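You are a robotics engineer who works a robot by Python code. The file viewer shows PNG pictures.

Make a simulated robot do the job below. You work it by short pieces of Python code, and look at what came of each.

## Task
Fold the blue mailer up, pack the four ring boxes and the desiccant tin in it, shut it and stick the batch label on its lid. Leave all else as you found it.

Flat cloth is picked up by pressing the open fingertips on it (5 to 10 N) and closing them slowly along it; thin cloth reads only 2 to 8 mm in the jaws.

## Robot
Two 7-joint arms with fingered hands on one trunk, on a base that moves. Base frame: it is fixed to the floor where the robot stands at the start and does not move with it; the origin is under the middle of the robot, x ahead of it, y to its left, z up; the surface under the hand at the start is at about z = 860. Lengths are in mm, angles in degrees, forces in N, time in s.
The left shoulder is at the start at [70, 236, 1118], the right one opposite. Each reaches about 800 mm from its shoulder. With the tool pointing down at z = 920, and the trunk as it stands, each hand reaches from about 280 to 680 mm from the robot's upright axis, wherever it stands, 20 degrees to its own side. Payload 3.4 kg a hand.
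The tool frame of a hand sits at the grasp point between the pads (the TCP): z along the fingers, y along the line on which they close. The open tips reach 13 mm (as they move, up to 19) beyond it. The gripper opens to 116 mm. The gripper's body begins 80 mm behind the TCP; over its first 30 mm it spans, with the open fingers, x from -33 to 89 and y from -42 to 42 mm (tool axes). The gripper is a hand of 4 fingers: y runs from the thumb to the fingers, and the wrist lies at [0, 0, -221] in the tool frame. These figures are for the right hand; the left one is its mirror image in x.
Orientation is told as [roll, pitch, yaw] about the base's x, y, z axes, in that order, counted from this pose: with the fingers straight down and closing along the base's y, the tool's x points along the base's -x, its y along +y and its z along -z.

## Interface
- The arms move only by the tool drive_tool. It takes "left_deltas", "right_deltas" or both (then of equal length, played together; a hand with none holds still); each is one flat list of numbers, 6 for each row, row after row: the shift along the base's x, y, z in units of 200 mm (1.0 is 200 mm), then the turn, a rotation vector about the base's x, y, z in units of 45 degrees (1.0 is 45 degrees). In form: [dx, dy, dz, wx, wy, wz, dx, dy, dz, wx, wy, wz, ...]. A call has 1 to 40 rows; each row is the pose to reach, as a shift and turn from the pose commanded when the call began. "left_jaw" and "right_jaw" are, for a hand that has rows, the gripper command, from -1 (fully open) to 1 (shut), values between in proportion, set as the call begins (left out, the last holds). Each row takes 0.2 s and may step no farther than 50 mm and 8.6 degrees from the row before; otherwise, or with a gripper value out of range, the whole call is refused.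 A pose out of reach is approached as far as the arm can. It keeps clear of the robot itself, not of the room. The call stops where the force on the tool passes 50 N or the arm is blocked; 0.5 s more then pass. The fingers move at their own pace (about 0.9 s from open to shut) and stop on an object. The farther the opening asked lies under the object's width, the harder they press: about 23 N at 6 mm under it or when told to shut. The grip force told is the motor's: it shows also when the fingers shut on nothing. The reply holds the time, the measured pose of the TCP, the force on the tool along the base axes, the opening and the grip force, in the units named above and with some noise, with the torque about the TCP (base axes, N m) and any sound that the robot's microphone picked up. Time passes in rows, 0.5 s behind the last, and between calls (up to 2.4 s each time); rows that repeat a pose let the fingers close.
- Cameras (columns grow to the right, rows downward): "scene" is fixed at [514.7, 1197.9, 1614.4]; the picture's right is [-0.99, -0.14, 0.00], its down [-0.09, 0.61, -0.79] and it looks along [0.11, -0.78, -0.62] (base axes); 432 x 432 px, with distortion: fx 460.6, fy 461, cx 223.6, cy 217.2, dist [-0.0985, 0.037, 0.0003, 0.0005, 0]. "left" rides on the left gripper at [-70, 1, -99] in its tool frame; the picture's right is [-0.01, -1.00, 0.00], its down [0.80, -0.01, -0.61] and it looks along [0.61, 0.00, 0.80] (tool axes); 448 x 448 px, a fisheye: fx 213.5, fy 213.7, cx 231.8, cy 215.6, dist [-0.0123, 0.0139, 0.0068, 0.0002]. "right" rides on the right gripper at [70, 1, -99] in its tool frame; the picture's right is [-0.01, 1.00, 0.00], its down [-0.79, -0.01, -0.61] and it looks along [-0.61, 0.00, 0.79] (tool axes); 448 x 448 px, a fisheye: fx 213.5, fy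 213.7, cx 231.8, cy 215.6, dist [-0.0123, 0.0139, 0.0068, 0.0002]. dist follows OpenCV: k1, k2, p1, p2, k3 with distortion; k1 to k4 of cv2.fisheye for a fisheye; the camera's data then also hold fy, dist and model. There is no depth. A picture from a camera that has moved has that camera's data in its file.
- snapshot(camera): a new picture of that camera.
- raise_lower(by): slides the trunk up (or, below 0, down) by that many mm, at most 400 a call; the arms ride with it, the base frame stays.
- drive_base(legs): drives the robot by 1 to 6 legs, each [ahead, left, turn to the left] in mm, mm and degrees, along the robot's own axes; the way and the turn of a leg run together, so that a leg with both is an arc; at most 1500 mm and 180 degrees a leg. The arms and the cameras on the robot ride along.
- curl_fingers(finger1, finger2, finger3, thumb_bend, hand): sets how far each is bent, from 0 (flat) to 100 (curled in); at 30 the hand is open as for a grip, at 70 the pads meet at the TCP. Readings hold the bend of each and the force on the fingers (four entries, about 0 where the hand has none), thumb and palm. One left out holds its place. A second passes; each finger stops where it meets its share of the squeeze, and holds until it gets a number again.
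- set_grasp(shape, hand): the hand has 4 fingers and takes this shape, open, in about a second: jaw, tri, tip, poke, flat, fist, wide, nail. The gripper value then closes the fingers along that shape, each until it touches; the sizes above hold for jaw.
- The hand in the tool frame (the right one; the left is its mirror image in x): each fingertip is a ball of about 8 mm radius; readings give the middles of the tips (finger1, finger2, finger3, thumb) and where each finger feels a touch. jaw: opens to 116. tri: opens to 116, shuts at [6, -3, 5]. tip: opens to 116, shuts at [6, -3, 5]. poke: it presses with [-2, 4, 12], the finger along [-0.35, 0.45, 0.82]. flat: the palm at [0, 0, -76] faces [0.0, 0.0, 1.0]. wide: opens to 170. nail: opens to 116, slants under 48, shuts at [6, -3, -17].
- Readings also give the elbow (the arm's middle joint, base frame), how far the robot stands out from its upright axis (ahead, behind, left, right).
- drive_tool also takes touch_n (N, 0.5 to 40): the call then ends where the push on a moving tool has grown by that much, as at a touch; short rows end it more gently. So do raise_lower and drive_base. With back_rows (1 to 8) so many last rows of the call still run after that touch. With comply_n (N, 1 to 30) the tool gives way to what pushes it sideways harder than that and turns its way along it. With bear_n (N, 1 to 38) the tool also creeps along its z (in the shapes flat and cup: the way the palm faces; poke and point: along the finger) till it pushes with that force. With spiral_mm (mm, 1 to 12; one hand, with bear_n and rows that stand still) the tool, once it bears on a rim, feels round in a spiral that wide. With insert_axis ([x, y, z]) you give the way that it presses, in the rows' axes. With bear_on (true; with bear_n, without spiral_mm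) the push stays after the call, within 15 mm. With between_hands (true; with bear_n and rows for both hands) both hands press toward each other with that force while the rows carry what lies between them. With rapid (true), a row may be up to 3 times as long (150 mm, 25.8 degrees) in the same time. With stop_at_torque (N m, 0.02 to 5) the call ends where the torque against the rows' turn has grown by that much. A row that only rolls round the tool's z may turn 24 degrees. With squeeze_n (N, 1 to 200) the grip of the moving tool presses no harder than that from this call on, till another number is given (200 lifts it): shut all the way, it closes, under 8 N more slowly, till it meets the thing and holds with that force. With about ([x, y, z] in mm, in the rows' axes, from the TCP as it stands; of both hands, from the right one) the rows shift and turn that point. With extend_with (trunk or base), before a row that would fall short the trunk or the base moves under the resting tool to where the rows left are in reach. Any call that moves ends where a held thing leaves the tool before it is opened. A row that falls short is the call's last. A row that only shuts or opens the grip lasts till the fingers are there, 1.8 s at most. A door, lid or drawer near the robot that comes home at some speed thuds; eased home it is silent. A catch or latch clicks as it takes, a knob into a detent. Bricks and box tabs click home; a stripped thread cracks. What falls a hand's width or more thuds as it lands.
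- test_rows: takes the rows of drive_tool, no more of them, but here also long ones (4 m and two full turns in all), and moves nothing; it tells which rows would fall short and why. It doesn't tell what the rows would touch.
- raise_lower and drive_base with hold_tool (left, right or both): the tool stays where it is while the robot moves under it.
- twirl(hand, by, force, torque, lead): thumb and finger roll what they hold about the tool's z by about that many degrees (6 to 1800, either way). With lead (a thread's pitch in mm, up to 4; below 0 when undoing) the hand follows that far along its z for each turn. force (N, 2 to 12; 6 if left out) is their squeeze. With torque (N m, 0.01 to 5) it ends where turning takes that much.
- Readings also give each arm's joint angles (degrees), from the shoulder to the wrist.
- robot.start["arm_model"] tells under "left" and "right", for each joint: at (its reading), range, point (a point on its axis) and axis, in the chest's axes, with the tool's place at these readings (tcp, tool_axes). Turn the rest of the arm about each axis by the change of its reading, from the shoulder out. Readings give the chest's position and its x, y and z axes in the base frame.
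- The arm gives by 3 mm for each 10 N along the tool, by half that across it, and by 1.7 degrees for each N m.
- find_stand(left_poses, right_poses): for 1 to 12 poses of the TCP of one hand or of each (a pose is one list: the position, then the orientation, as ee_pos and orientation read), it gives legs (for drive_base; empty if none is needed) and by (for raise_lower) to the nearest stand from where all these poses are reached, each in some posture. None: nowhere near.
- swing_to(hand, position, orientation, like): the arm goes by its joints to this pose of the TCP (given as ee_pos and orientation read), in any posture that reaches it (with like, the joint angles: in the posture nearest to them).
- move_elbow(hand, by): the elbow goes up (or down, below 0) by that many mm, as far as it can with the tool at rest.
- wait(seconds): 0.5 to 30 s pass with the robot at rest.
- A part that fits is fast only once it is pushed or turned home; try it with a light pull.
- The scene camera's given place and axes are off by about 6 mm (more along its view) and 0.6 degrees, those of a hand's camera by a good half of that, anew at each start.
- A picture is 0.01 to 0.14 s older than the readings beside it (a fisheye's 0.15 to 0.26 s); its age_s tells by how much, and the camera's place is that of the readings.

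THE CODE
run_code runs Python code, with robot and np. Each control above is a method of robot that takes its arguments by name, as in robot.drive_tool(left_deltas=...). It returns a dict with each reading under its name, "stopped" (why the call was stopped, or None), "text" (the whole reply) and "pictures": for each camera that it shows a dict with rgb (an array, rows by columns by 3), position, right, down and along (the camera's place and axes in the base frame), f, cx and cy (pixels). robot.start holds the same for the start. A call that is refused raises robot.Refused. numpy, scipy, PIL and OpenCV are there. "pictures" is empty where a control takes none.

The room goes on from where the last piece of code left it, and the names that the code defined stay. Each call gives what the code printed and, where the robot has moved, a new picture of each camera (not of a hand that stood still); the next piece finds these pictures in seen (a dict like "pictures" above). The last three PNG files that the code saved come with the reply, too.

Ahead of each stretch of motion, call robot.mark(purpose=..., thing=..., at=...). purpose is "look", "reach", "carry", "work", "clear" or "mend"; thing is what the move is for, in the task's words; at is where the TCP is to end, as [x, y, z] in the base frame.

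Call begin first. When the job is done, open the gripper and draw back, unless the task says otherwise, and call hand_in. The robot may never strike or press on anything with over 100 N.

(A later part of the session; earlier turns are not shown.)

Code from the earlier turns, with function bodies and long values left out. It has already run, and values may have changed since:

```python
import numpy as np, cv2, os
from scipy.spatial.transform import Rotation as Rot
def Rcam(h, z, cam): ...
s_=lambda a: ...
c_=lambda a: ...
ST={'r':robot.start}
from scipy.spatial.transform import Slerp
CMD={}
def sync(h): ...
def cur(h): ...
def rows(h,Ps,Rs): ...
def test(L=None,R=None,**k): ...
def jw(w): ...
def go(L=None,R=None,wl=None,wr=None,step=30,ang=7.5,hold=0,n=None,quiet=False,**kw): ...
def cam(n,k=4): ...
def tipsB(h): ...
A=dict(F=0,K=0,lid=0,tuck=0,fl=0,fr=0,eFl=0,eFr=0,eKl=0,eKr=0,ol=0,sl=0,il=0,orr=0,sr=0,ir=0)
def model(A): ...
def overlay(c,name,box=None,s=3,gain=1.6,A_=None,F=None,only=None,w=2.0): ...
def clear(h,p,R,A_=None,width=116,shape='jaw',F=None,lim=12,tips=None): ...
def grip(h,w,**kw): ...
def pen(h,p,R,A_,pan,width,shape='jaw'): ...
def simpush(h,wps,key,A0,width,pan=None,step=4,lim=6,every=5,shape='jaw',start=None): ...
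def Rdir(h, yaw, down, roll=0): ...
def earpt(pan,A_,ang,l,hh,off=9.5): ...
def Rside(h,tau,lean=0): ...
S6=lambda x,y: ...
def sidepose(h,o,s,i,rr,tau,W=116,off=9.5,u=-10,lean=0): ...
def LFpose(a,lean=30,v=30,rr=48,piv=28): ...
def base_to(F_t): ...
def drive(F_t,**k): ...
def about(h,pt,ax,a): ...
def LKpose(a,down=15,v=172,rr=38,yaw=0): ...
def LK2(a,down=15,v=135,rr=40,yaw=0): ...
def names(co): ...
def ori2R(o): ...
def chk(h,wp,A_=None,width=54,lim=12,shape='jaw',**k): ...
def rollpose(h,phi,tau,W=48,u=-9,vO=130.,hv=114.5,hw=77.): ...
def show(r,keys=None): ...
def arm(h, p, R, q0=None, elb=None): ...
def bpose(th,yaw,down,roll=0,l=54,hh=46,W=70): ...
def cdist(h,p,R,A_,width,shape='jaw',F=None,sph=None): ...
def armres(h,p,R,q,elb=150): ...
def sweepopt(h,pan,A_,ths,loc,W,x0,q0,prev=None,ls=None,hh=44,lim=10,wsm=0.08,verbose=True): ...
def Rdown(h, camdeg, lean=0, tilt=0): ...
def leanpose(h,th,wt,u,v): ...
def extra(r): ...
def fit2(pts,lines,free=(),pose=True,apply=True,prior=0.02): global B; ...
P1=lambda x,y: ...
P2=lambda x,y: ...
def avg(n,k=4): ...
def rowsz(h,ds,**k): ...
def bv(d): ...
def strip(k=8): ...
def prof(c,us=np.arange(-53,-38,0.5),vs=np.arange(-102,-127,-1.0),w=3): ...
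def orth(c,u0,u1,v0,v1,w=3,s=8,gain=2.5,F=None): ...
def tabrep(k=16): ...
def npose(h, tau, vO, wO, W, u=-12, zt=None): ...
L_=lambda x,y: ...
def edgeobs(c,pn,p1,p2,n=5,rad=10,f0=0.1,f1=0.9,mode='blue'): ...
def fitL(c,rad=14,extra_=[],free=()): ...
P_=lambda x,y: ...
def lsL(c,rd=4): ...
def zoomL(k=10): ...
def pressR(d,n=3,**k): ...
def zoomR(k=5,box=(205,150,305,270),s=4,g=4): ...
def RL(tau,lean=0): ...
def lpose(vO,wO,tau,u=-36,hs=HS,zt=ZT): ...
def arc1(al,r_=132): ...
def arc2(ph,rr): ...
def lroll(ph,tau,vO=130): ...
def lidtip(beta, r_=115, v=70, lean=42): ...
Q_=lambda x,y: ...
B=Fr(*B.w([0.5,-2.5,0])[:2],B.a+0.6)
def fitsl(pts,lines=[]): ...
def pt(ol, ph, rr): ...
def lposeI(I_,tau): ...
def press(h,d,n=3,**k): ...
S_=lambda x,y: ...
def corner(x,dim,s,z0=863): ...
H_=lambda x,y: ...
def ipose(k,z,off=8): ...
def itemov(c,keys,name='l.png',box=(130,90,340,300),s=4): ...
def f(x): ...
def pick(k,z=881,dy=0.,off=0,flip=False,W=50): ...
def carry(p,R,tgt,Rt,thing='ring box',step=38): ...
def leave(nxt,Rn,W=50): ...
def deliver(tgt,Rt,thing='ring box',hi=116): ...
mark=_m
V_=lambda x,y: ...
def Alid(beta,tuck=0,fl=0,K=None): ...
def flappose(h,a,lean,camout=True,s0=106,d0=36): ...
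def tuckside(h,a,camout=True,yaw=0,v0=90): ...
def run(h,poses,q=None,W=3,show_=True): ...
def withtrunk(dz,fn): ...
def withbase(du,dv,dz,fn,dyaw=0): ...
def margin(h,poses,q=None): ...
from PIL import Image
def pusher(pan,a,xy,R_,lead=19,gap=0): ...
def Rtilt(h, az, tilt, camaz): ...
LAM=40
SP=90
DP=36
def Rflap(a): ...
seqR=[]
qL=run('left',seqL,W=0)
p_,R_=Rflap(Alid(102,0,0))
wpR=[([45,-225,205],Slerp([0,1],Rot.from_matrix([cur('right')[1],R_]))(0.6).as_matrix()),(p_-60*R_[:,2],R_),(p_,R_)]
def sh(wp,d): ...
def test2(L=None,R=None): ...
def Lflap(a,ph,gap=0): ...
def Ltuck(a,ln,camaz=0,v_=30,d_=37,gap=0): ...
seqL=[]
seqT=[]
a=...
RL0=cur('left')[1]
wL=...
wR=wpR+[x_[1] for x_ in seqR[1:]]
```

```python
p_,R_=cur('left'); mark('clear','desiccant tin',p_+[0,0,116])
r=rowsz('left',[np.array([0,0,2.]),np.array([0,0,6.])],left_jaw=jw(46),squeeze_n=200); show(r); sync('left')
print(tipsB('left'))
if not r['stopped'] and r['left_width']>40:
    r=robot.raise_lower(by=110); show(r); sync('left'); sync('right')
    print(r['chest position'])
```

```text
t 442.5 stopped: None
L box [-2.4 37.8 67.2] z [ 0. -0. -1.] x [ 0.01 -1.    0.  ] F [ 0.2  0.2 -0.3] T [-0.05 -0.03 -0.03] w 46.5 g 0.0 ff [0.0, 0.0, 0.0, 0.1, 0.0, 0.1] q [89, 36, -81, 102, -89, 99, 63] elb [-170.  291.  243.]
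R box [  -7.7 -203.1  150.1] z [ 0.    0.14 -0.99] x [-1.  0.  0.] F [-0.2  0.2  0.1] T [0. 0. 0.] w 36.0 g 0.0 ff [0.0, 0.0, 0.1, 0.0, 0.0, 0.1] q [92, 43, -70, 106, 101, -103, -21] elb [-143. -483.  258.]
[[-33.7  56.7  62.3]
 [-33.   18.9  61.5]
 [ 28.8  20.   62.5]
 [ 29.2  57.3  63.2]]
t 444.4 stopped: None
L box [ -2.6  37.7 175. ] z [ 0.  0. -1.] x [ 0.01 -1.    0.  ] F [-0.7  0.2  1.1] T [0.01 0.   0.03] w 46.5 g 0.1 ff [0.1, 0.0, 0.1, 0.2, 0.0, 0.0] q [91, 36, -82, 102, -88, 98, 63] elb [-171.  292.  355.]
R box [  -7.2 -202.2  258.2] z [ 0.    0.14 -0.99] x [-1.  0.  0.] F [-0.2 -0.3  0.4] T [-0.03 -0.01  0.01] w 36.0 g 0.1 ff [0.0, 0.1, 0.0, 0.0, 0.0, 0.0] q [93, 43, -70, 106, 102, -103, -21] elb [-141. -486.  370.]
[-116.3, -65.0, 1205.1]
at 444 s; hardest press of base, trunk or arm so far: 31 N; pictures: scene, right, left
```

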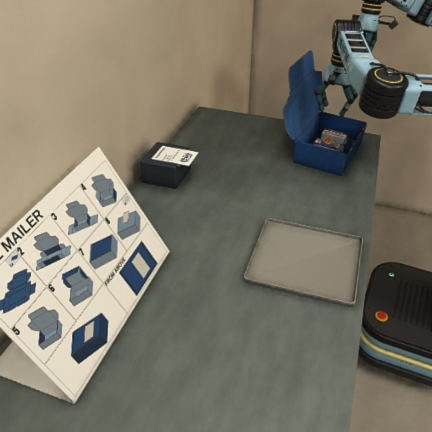

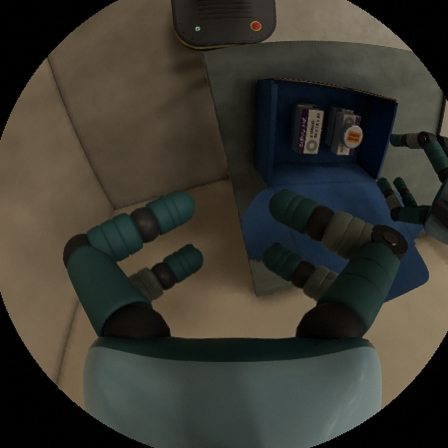

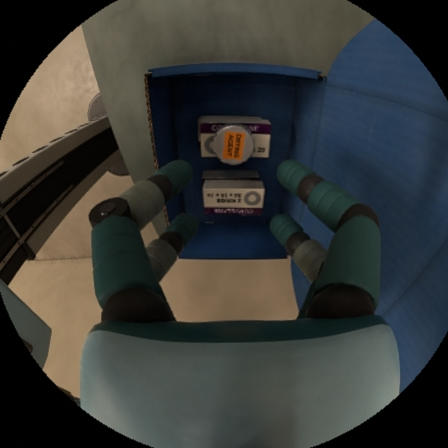

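```python
cS=cam('scene',8); cR=cam('right',6); cL=cam('left',6)
overlay(cR,'o_r.png',box=(220,60,448,320),s=4,gain=2.2,only=['K','lid','tuck','fl','fr','orr','sr','F','sl'])
overlay(cL,'o_l.png',box=(120,0,448,340),s=3,gain=1.8,only=['K','lid','fl','fr','sl','sr','F']); print()
```

```text
at 444 s; hardest press of base, trunk or arm so far: 31 N; pictures: o_r.png, o_l.png
```

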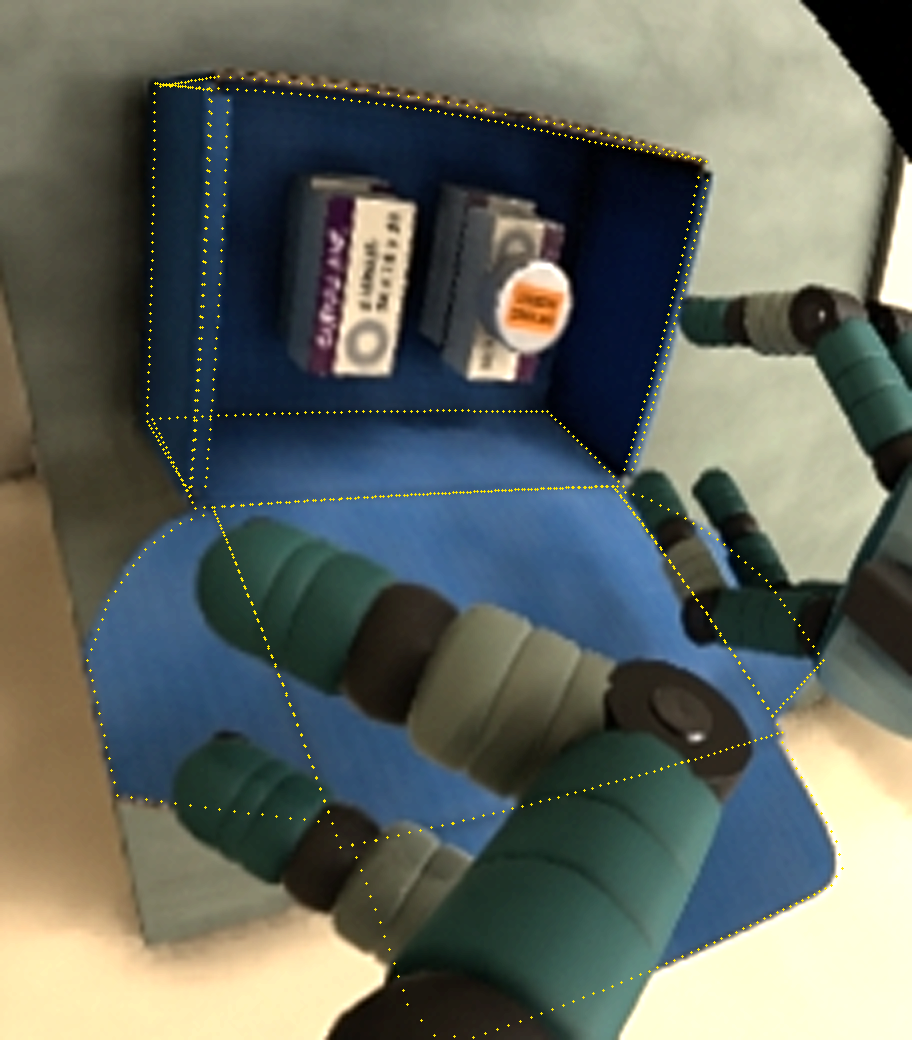

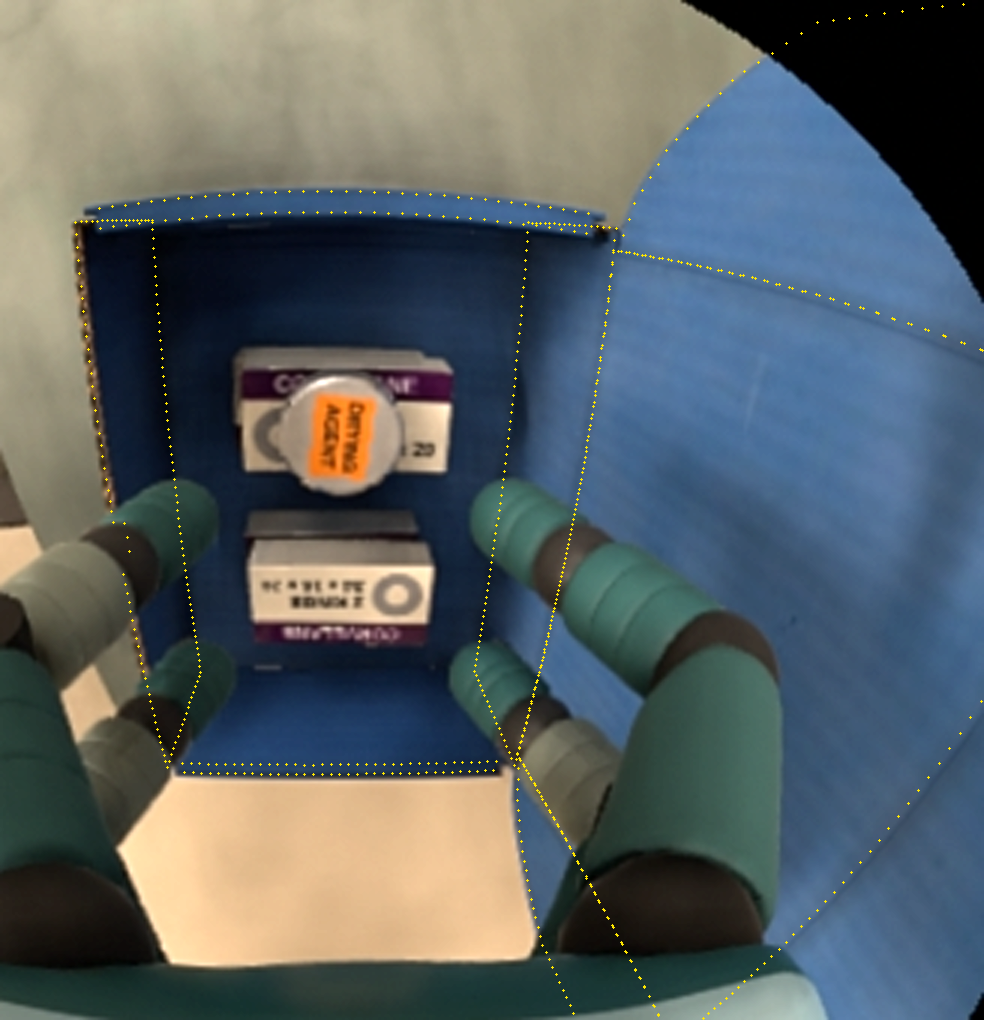

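```python
BE0=180-A['K']-A['lid']; print(BE0)
a0=Alid(BE0,0,0)
pR,RR=Rflap(a0)
sl=Slerp([0,1],Rot.from_matrix([cur('right')[1],RR]))
wpR=[([45,-222,252],sl(0.6).as_matrix()),(pR-75*RR[:,2]+[-6,0,0],RR),(pR-45*RR[:,2],RR),(pR,RR)]
chk('right',wpR,a0,width=44,lim=15)
pL,RL=Lflap(Alid(77,0,0),0,gap=6)
sl=Slerp([0,1],Rot.from_matrix([cur('left')[1],RL]))
wpL=[([5,150,176],sl(0.35).as_matrix()),([40,220,175],sl(0.8).as_matrix()),([88,234,174],RL)]
chk('left',wpL,a0,width=0,lim=25)
print(pL)
test2(L=wpL+[x_[1] for x_ in seqL],R=wpR+[x_[1] for x_ in seqR[1:]])
```

```text
101.94716543054167
rows 15
rows 11
[ 98.91970246 161.14631239 175.82504975]
TEST every row is in reach | []
at 444 s; hardest press of base, trunk or arm so far: 31 N; pictures: scene
```

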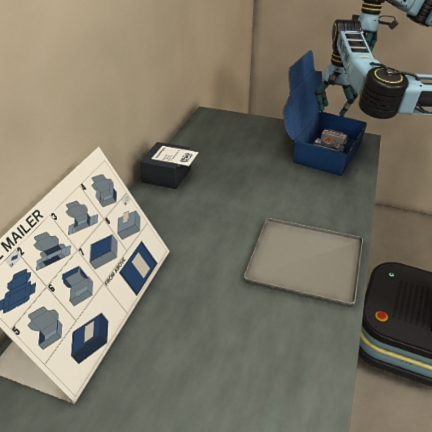

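```python
mark('reach','mailer lid flaps',pR)
r=robot.set_grasp(shape='jaw',hand='right'); ST['r']=r; sync('right')
r=go(L=wpL,R=wpR,wl=0,wr=40,step=26,ang=7.5,hold=1)
print(tipsB('right'),tipsB('left'))
```

```text
t 449.8 stopped: None
L box [ 88.  233.9 175.7] z [-0.17 -0.3  -0.94] x [-0.95 -0.19  0.23] F [-0.2 -0.5  0.2] T [ 0.02 -0.02  0.  ] w 0.1 g 22.9 ff [0.0, 0.1, 0.0, 0.0, 0.0, 0.0] q [87, 40, -75, 51, -81, 106, -66] elb [-182.  307.  346.]
R box [ 103.  -148.9  166.4] z [-0.16  0.65 -0.75] x [-0.14 -0.76 -0.63] F [ 0.6  0.2 -0.3] T [ 0.02 -0.06 -0.01] w 39.0 g 0.2 ff [0.1, 0.1, 0.0, 0.0, 0.1, 0.0] q [72, 32, -61, 70, 107, -85, -138] elb [-127. -440.  281.]
[[  72.5 -160.7  157.1]
 [  78.3 -130.9  180.7]
 [ 132.8 -131.4  168.9]
 [ 127.2 -160.1  144.7]] [[103.1 241.6 165.7]
 [ 67.6 234.1 176.7]
 [ 71.  224.8 177.8]
 [106.  232.3 168.9]]
at 450 s; hardest press of base, trunk or arm so far: 31 N; pictures: scene, right, left
```

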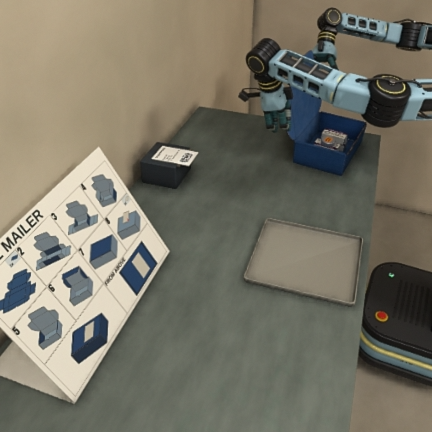

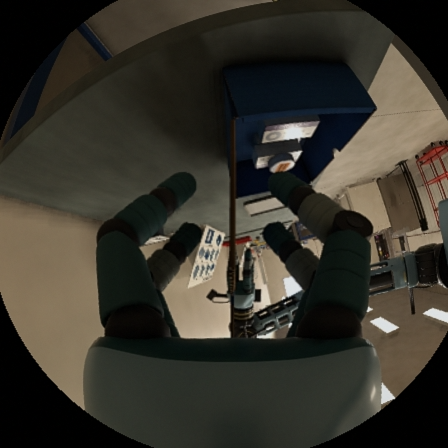

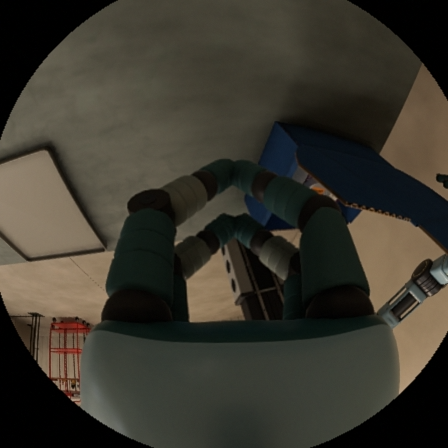

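```python
cS=cam('scene',4); cR=cam('right',6); cL=cam('left',6)
overlay(cR,'o_r.png',box=(140,40,400,340),s=4,gain=3.0,only=['fr','orr','sr','F','sl'],w=1.5)
overlay(cL,'o_l.png',box=(220,100,448,280),s=4,gain=2.8,only=['K','lid','fl','ol'],w=1.5); print()
```

```text
at 450 s; hardest press of base, trunk or arm so far: 31 N; pictures: o_r.png, o_l.png
```

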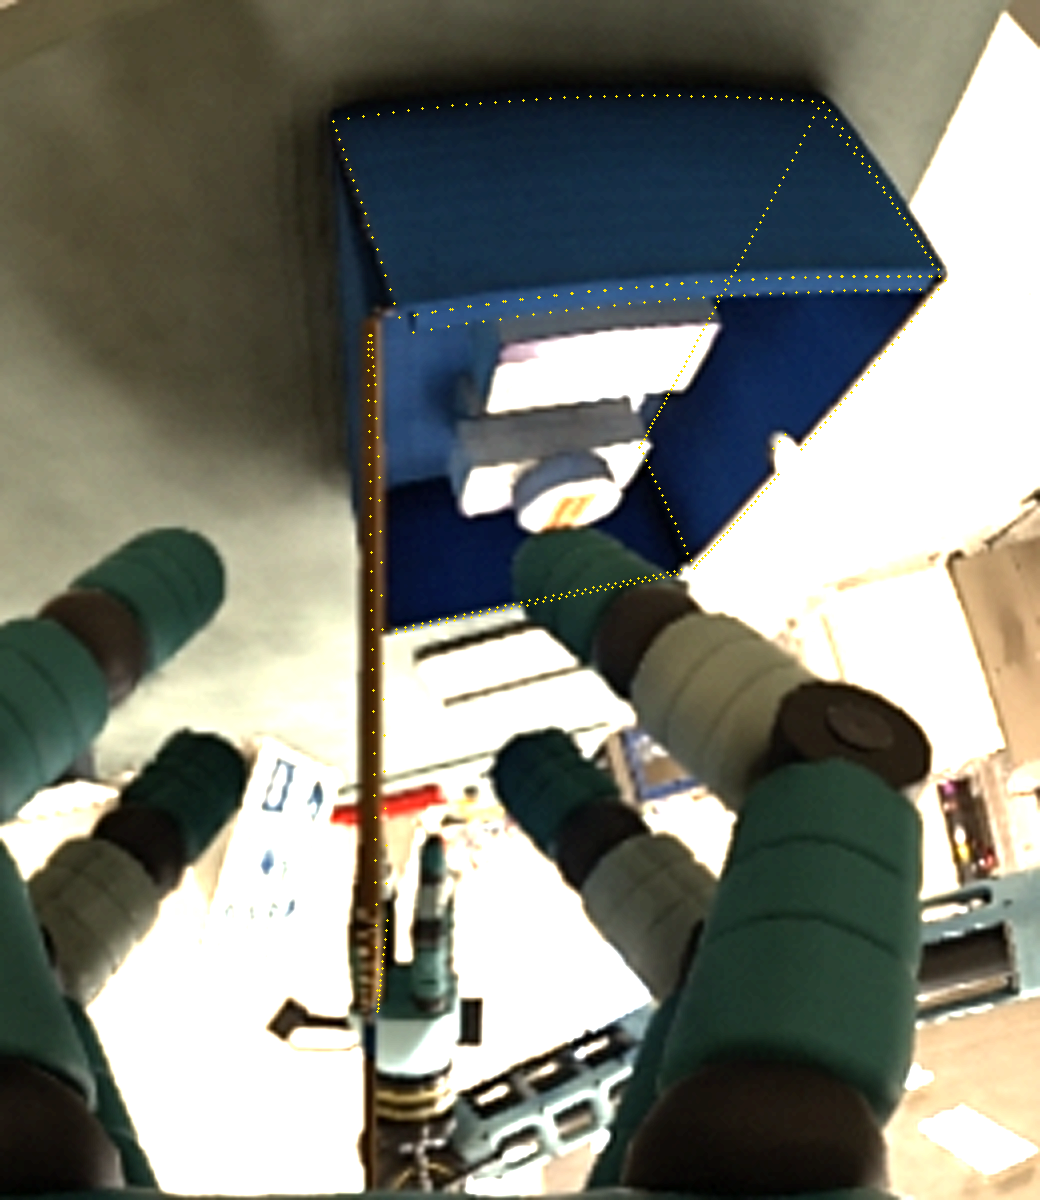

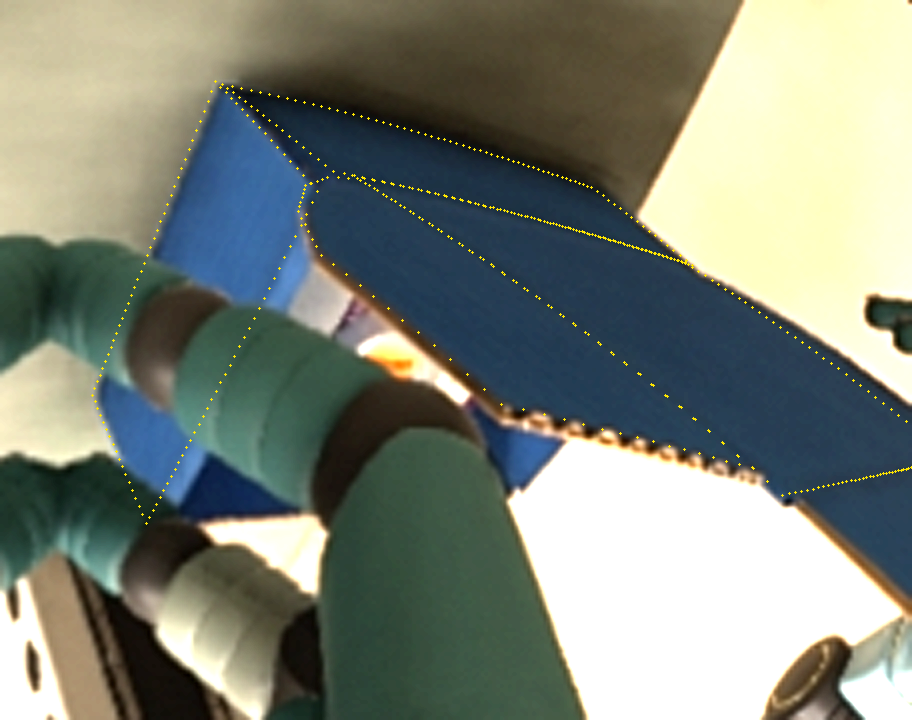

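```python
r=grip('right',0); show(r); print(tipsB('right'), r['right_fingertips'])
```

```text
t 452.8 stopped: None
L box [ 88.4 234.1 175.5] z [-0.17 -0.3  -0.94] x [-0.95 -0.19  0.24] F [-0.7  0.7  0.2] T [-0.03 -0.03  0.  ] w 0.1 g 23.3 ff [0.0, 0.1, 0.0, 0.0, 0.0, 0.1] q [87, 40, -75, 52, -80, 106, -66] elb [-182.  307.  346.]
R box [ 103.7 -148.6  165.9] z [-0.16  0.64 -0.75] x [-0.14 -0.77 -0.63] F [-0.6  1.5 -2.8] T [-0.05 -0.02 -0.01] w 0.0 g 23.3 ff [21.7, 21.0, 20.7, 0.0, 22.5, 0.0] q [72, 32, -61, 70, 107, -85, -138] elb [-127. -440.  281.]
  >> right_touch: [[18.5, 2.3, 3.8], [-18.0, 1.9, 3.3], [-18.7, -1.9, 4.4], [19.1, -0.4, 4.3]]
[[  93.1 -160.9  152.3]
 [  99.8 -132.   176.3]
 [ 111.9 -132.   173.9]
 [ 105.4 -160.6  150. ]] [[19.4, 7.5, 4.0], [-18.7, 6.0, 3.5], [-18.9, -6.3, 3.4], [18.9, -5.0, 3.9]]
at 453 s; hardest press of base, trunk or arm so far: 31 N; pictures: scene, right
```

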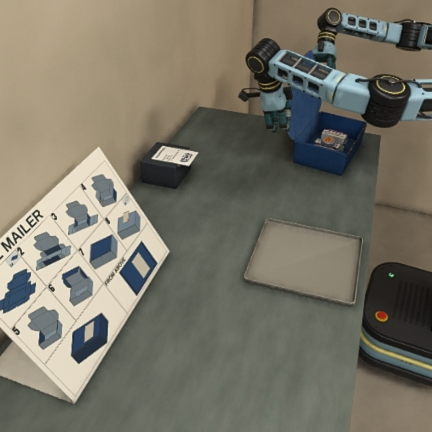

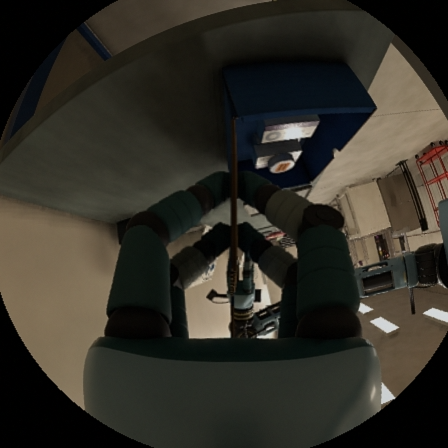

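```python
sync('right')
def Ast(be,phl,phr,th=0,K=86.5): a=Alid(be,th,0,K); a['fl']=phl; a['fr']=phr; return a
def playrows(PL=None,PR=None,**kw):
    a=dict(kw)
    for h,P_ in (('left',PL),('right',PR)):
        if P_ is not None: a[h+'_deltas']=rows(h,np.array([B.w(p_) for p_,_ in P_]),np.array([B.R@R_ for _,R_ in P_]))
    r=robot.drive_tool(**a); ST['r']=r
    for h,P_ in (('left',PL),('right',PR)):
        if P_ is None: continue
        sync(h); tp,tR=B.w(P_[-1][0]),B.R@P_[-1][1]
        e=np.linalg.norm(CMD[h][0]-tp); ea=np.degrees(Rot.from_matrix(CMD[h][1]@tR.T).magnitude())
        if not r['stopped'] and e<3 and ea<1.5: CMD[h]=(0.7*tp+0.3*CMD[h][0],Slerp([0,1],Rot.from_matrix([tR,CMD[h][1]]))(0.3).as_matrix())
        else: print('  off',h,round(e,1),round(ea,1))
    show(r); return r
def steps(h,P_):
    p0,R0_=cur(h); o=[]
    for p_,R_ in P_:
        o.append((np.linalg.norm(p_-p0),np.degrees(Rot.from_matrix(R_@R0_.T).magnitude()))); p0,R0_=p_,R_
    return np.max(o,0).round(1)
def ease(n,k=3):
    v=np.ones(n); v[:k]=np.arange(1,k+1)/(k+1); v[-k:]=np.arange(k,0,-1)/(k+1); return np.cumsum(v)/v.sum()
tt=ease(19); PR=[];PL=[]
pw,Rw_=cur('left'); pL,RL=Lflap(Ast(77,0,96),0,gap=4)
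for t_ in tt:
    be=np.interp(t_,[0,0.8,1],[101.5,77,77]); a=Ast(be,0,96*t_,K=np.interp(t_,[0,0.5],[84.1,86.5]))
    PR.append(Rflap(a))
    f_=np.clip((t_-0.45)/0.55,0,1); pl_=pw+(pL-pw)*f_+np.array([14,0,0])*np.sin(np.pi*f_)
    PL.append((pl_,RL))
    c1=clear('left',pl_,RL,a,0,lim=8); c2=[c_2 for c_2 in clear('right',*PR[-1],a,3,lim=8) if c_2[0]!='fr']
    if c1 or c2: print(round(t_,2),c1,c2)
print(steps('left',PL),steps('right',PR),pL)
test2(L=PL,R=PR)
```

```text
0.95 [('fl', 'tip0', 7.1)] []
0.98 [('fl', 'tip0', 5.0)] []
1.0 [('fl', 'tip0', 4.0)] []
[9.9 0.1] [7.6 6.3] [ 93.91548217 161.14631239 175.62652686]
TEST every row is in reach | []
at 453 s; hardest press of base, trunk or arm so far: 31 N; pictures: scene
```

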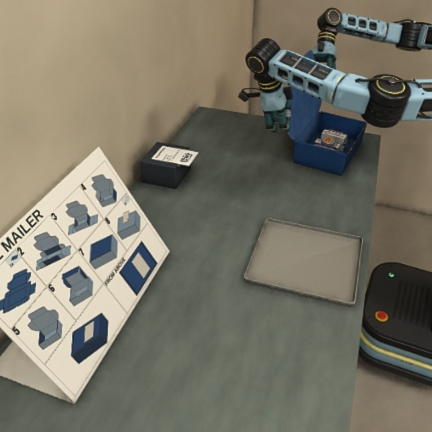

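```python
mark('work','mailer lid flaps',PR[-1][0])
r=playrows(PL,PR); print(tipsB('right'),r['right_fingertips'],tipsB('left'))
A.update(Ast(77,0,96))
cS=cam('scene',4); cR=cam('right',4); cL=cam('left',4)
overlay(cS,'o_s.png',box=(270,35,370,185),s=6,gain=1.5,only=['K','lid','tuck','fl','fr','ol','F'])
overlay(cR,'o_r.png',s=2,gain=2.5,only=['K','lid','tuck','fl','fr','orr','sr','F','sl'],w=1.5)
overlay(cL,'o_l.png',s=2,gain=2.5,only=['K','lid','tuck','fl','ol'],w=1.5); print()
```

```text
off right 3.1 0.2
t 457.2 stopped: None
L box [ 94.5 161.3 177.2] z [-0.17 -0.3  -0.94] x [-0.95 -0.19  0.23] F [-0.2 -0.2  0.7] T [-0.02  0.05  0.01] w 0.1 g 22.6 ff [0.0, 0.1, 0.1, 0.1, 0.1, 0.0] q [87, 35, -75, 56, -80, 103, -56] elb [-166.  286.  341.]
R box [  22.  -107.2  160.5] z [ 0.79 -0.07 -0.61] x [-0.6   0.08 -0.8 ] F [-0.9 -2.8  2.4] T [-0.05  0.1  -0.05] w 0.0 g 23.2 ff [22.0, 21.3, 21.2, 0.0, 24.7, 0.0] q [60, 20, -77, 123, 11, -111, -3] elb [-131. -387.  220.]
  >> right_touch: [[19.0, 2.3, 4.3], [-18.8, 1.3, 3.6], [-18.7, -2.4, 4.0], [19.2, -1.1, 4.6]]
[[  14.3  -99.9  143.3]
 [  36.6 -103.   173.4]
 [  35.4 -115.3  173.3]
 [  13.5 -111.9  143.2]] [[18.9, 6.1, 3.8], [-18.7, 6.0, 3.5], [-18.9, -6.3, 3.4], [18.5, -5.9, 4.0]] [[109.6 169.1 167.2]
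 [ 74.2 161.5 178.2]
 [ 77.6 152.2 179.3]
 [112.6 159.7 170.4]]
at 457 s; hardest press of base, trunk or arm so far: 31 N; pictures: scene, right, left, o_s.png, o_r.png, o_l.png
```

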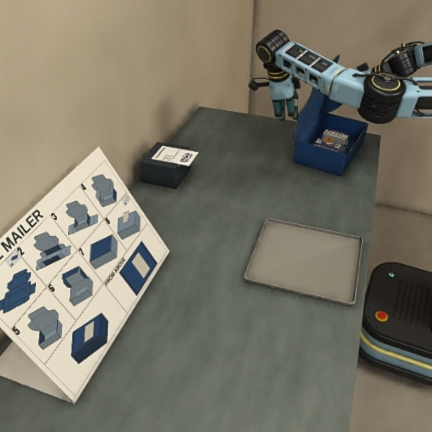

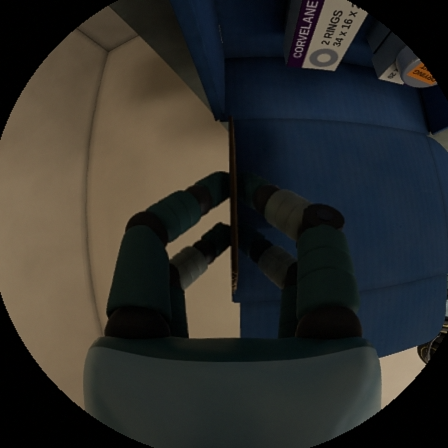

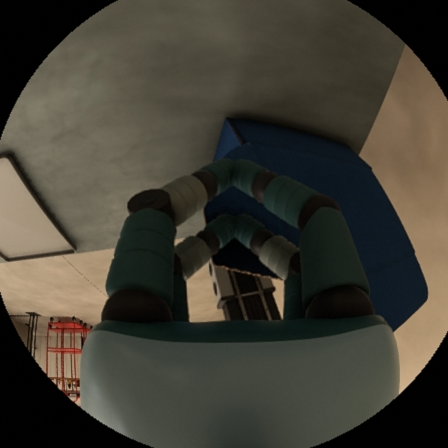

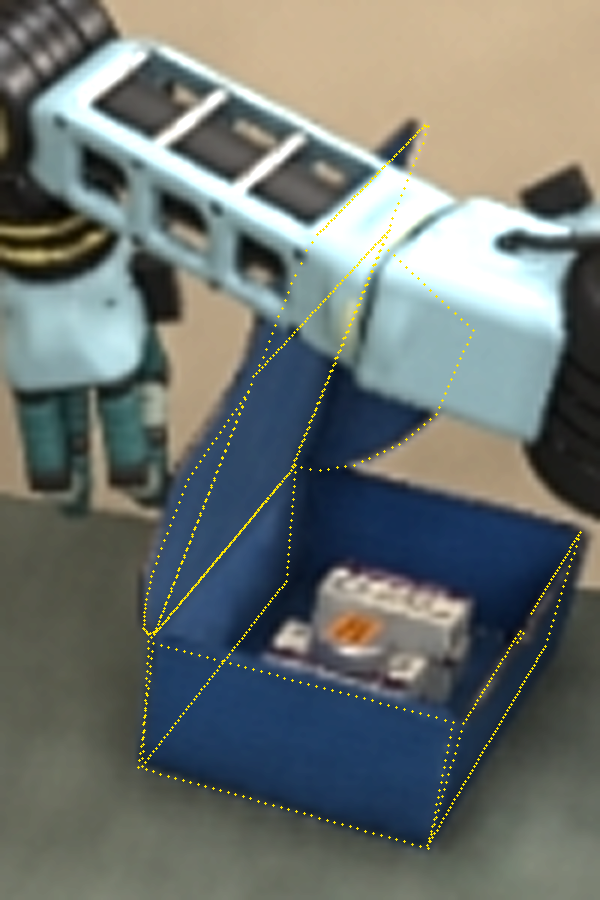

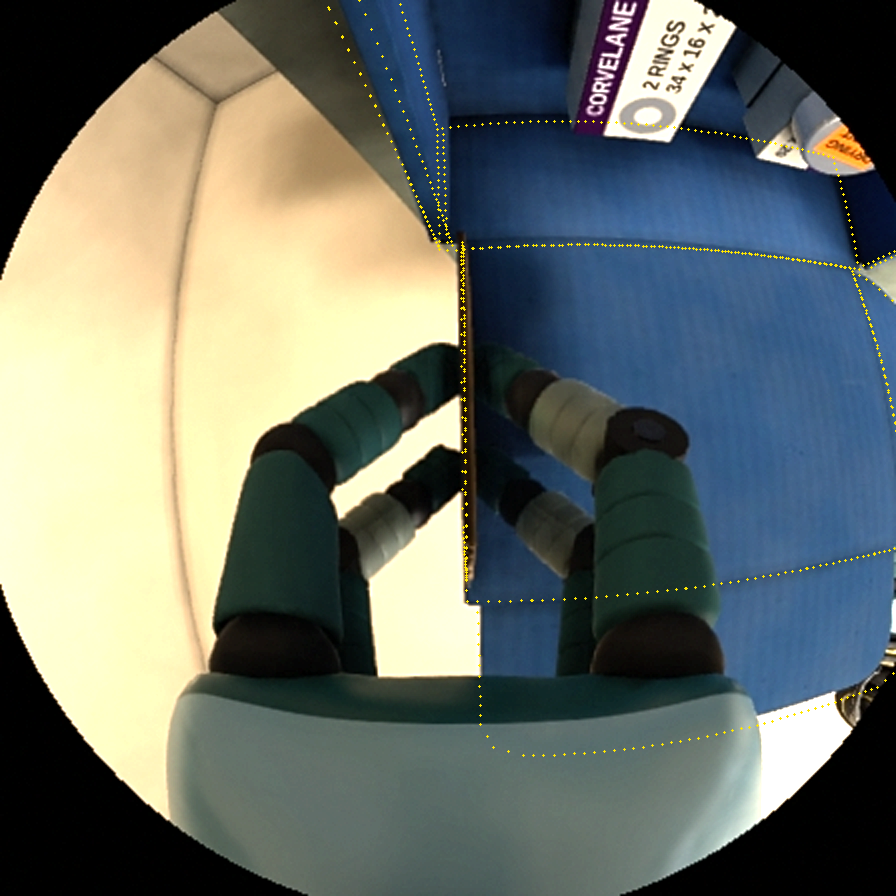

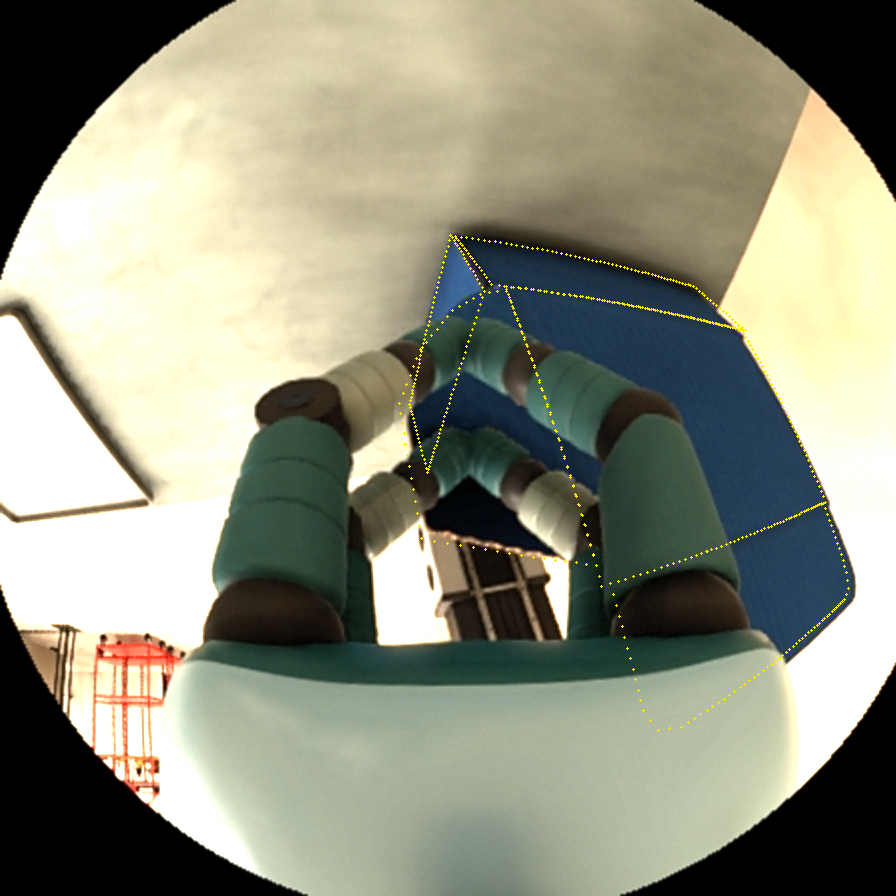

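```python
print(PR[-1][0],cur('right')[0])
PL=[]
for t_ in ease(15):
    ph=-4+101*t_; a=Ast(77.5,ph,96); PL.append(Lflap(a,max(ph,0)))
    c1=[c_2 for c_2 in clear('left',*PL[-1],a,0,lim=3) if not c_2[1].startswith('tip')]
    if c1: print(round(ph),c1)
print(steps('left',PL))
PL2=[];PR2=[]
for t_ in ease(12):
    a=Ast(77.5-29.5*t_,97,96); PL2.append(Lflap(a,97)); PR2.append(Rflap(a))
test2(L=PL+PL2); test2(R=PR2+[x_[1] for x_ in seqR[-3:]])
mark('work','mailer lid flaps',PL[-1][0])
r=playrows(PL,None); print(tipsB('left'))
A.update(Ast(77.5,97,96))
cS=cam('scene',4); cR=cam('right',4); cL=cam('left',4)
overlay(cS,'o_s.png',box=(270,35,370,185),s=6,gain=1.5,only=['K','lid','tuck','fl','fr','ol','F'])
overlay(cR,'o_r.png',box=(190,0,448,330),s=3,gain=2.5,only=['K','lid','tuck','fl','fr','orr','sr','F','sl'],w=1.5)
overlay(cL,'o_l.png',s=2,gain=2.5,only=['K','lid','tuck','fl','ol','sl'],w=1.5); print()
```

```text
[  22.8497609  -105.90102732  157.01630682] [  22.37833931 -106.84977019  159.95995865]
[8.5 7.4]
TEST every row is in reach | []
TEST every row is in reach | []
t 460.6 stopped: None
L box [ 13.1 135.6 156.5] z [-0.   -0.5  -0.87] x [-0.   -0.87  0.5 ] F [0.7 2.9 0.3] T [0.03 0.   0.01] w 0.1 g 22.4 ff [0.0, 0.0, 0.0, 0.0, 0.0, 0.0] q [78, 62, -74, 98, -69, 80, 30] elb [-261.  377.  321.]
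R box [  22.8 -103.8  160. ] z [ 0.79 -0.07 -0.6 ] x [-0.6   0.08 -0.8 ] F [-0.7 -1.   3.5] T [-0.04  0.02  0.02] w 0.0 g 22.8 ff [22.3, 22.4, 21.6, 0.1, 24.3, 0.0] q [60, 20, -77, 123, 11, -112, -3] elb [-131. -386.  221.]
  >> right_touch: [[19.0, 2.1, 4.1], [-18.7, 2.6, 4.2], [-18.8, -0.8, 4.1], [19.0, -1.5, 4.1]]
[[  7.1 149.1 143.5]
 [  8.  117.4 164.1]
 [ 17.8 117.8 162.6]
 [ 17.4 149.7 144. ]]
at 461 s; hardest press of base, trunk or arm so far: 31 N; pictures: scene, left, o_s.png, o_r.png, o_l.png
```

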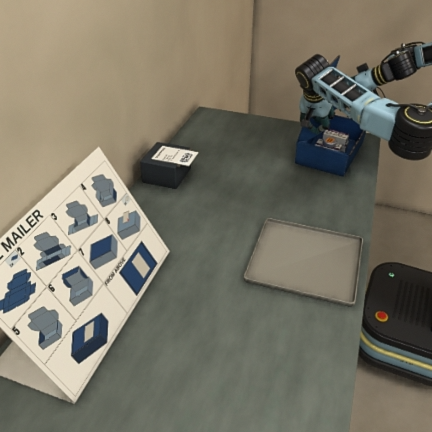

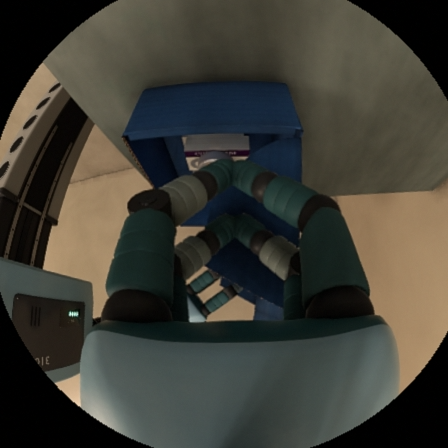

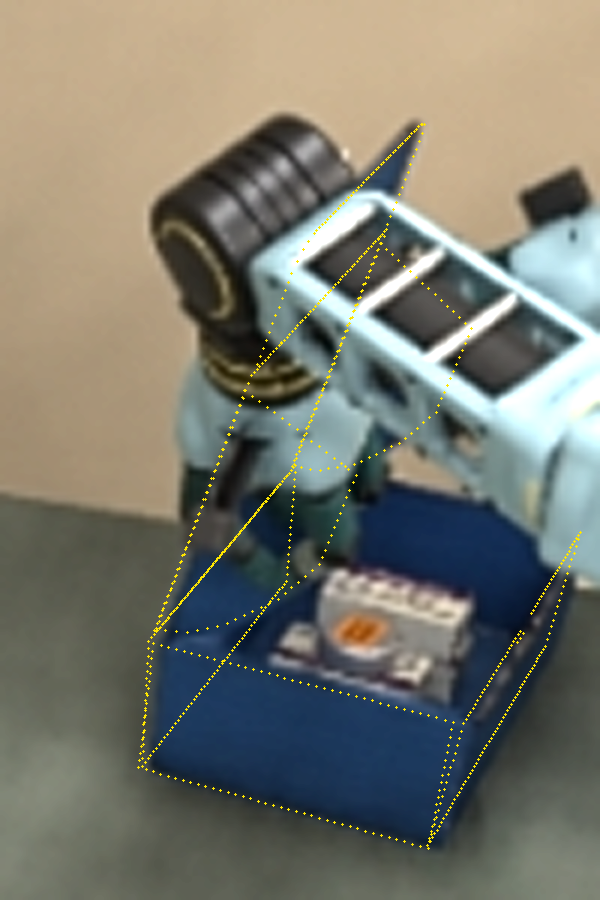

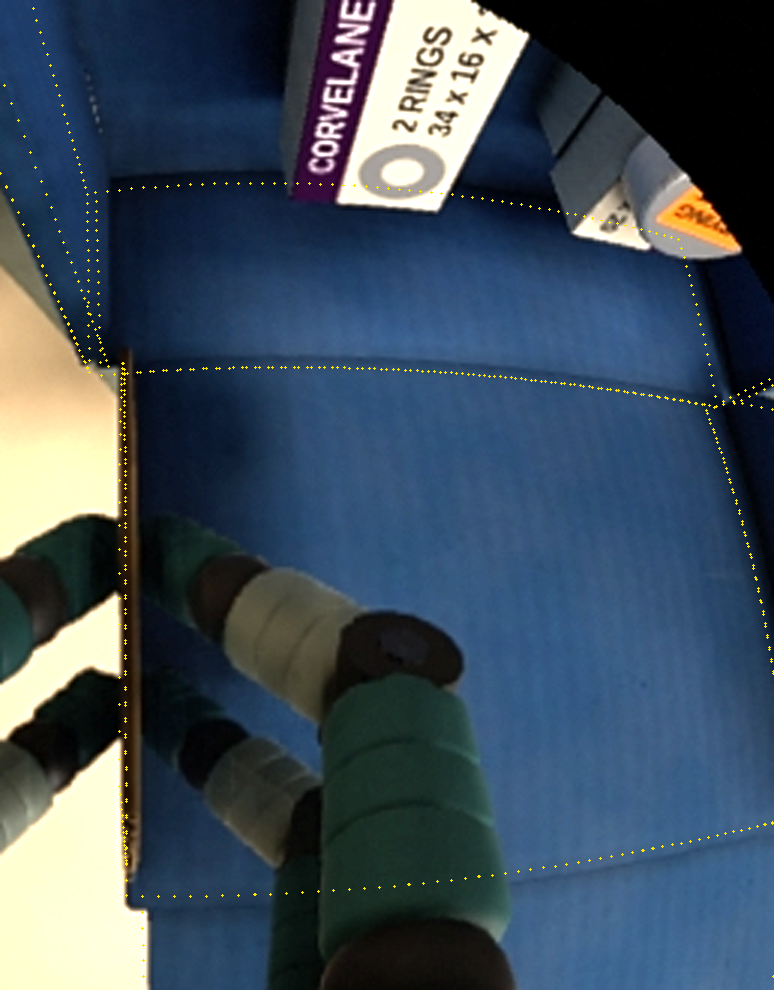

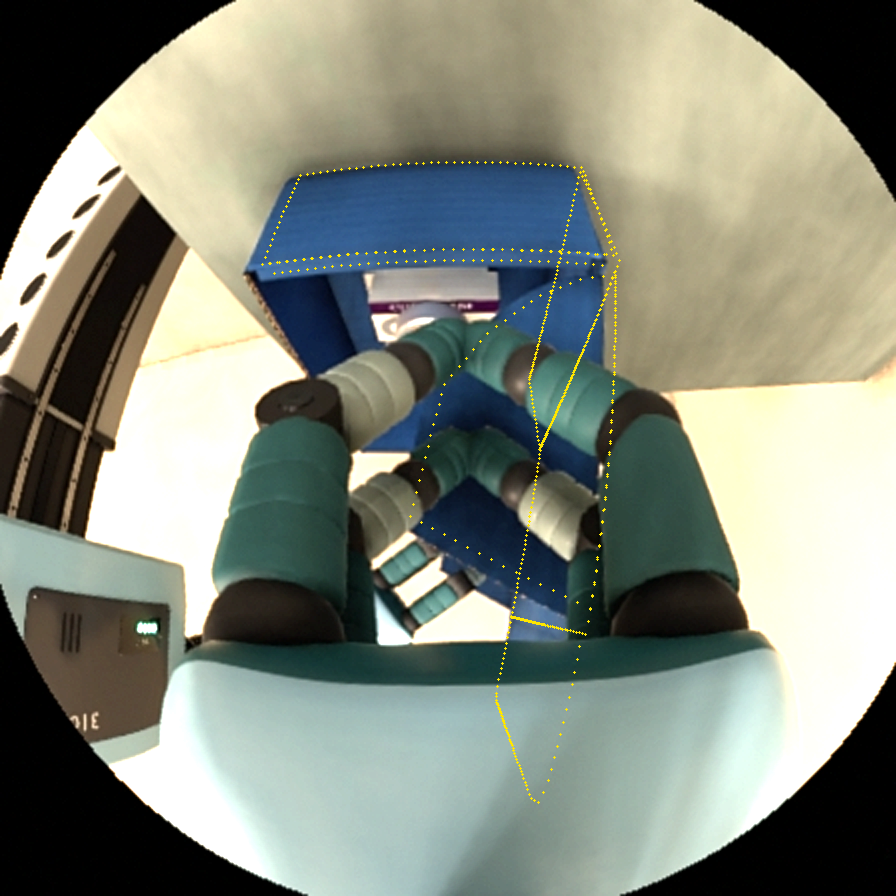

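```python
cL=cam('left',8); cR=cam('right',8); cS=cam('scene',8)
def zoom(c,box,s,gain,name):
    x0,y0,x1,y1=box
    im=cv2.resize(np.ascontiguousarray(c['rgb'][y0:y1,x0:x1]).astype(np.float32),None,fx=s,fy=s,interpolation=cv2.INTER_CUBIC)
    im=(255*np.clip(im*gain/255,0,1)**0.8).astype(np.uint8).copy()
    for x_ in range((x0//10+1)*10,x1,10): X_=int((x_-x0+.5)*s); im[:5,X_]=255; cv2.putText(im,str(x_),(X_-10,15),0,0.33,(255,255,0))
    for y_ in range((y0//10+1)*10,y1,10): Y_=int((y_-y0+.5)*s); im[Y_,:5]=255; cv2.putText(im,str(y_),(7,Y_+4),0,0.33,(255,255,0))
    Image.fromarray(im).save(name)
zoom(cL,(115,70,320,240),6,2.0,'z_l.png')
zoom(cR,(150,0,300,180),6,3.0,'z_r.png')
```

```text
at 461 s; hardest press of base, trunk or arm so far: 31 N; pictures: z_l.png, z_r.png
```

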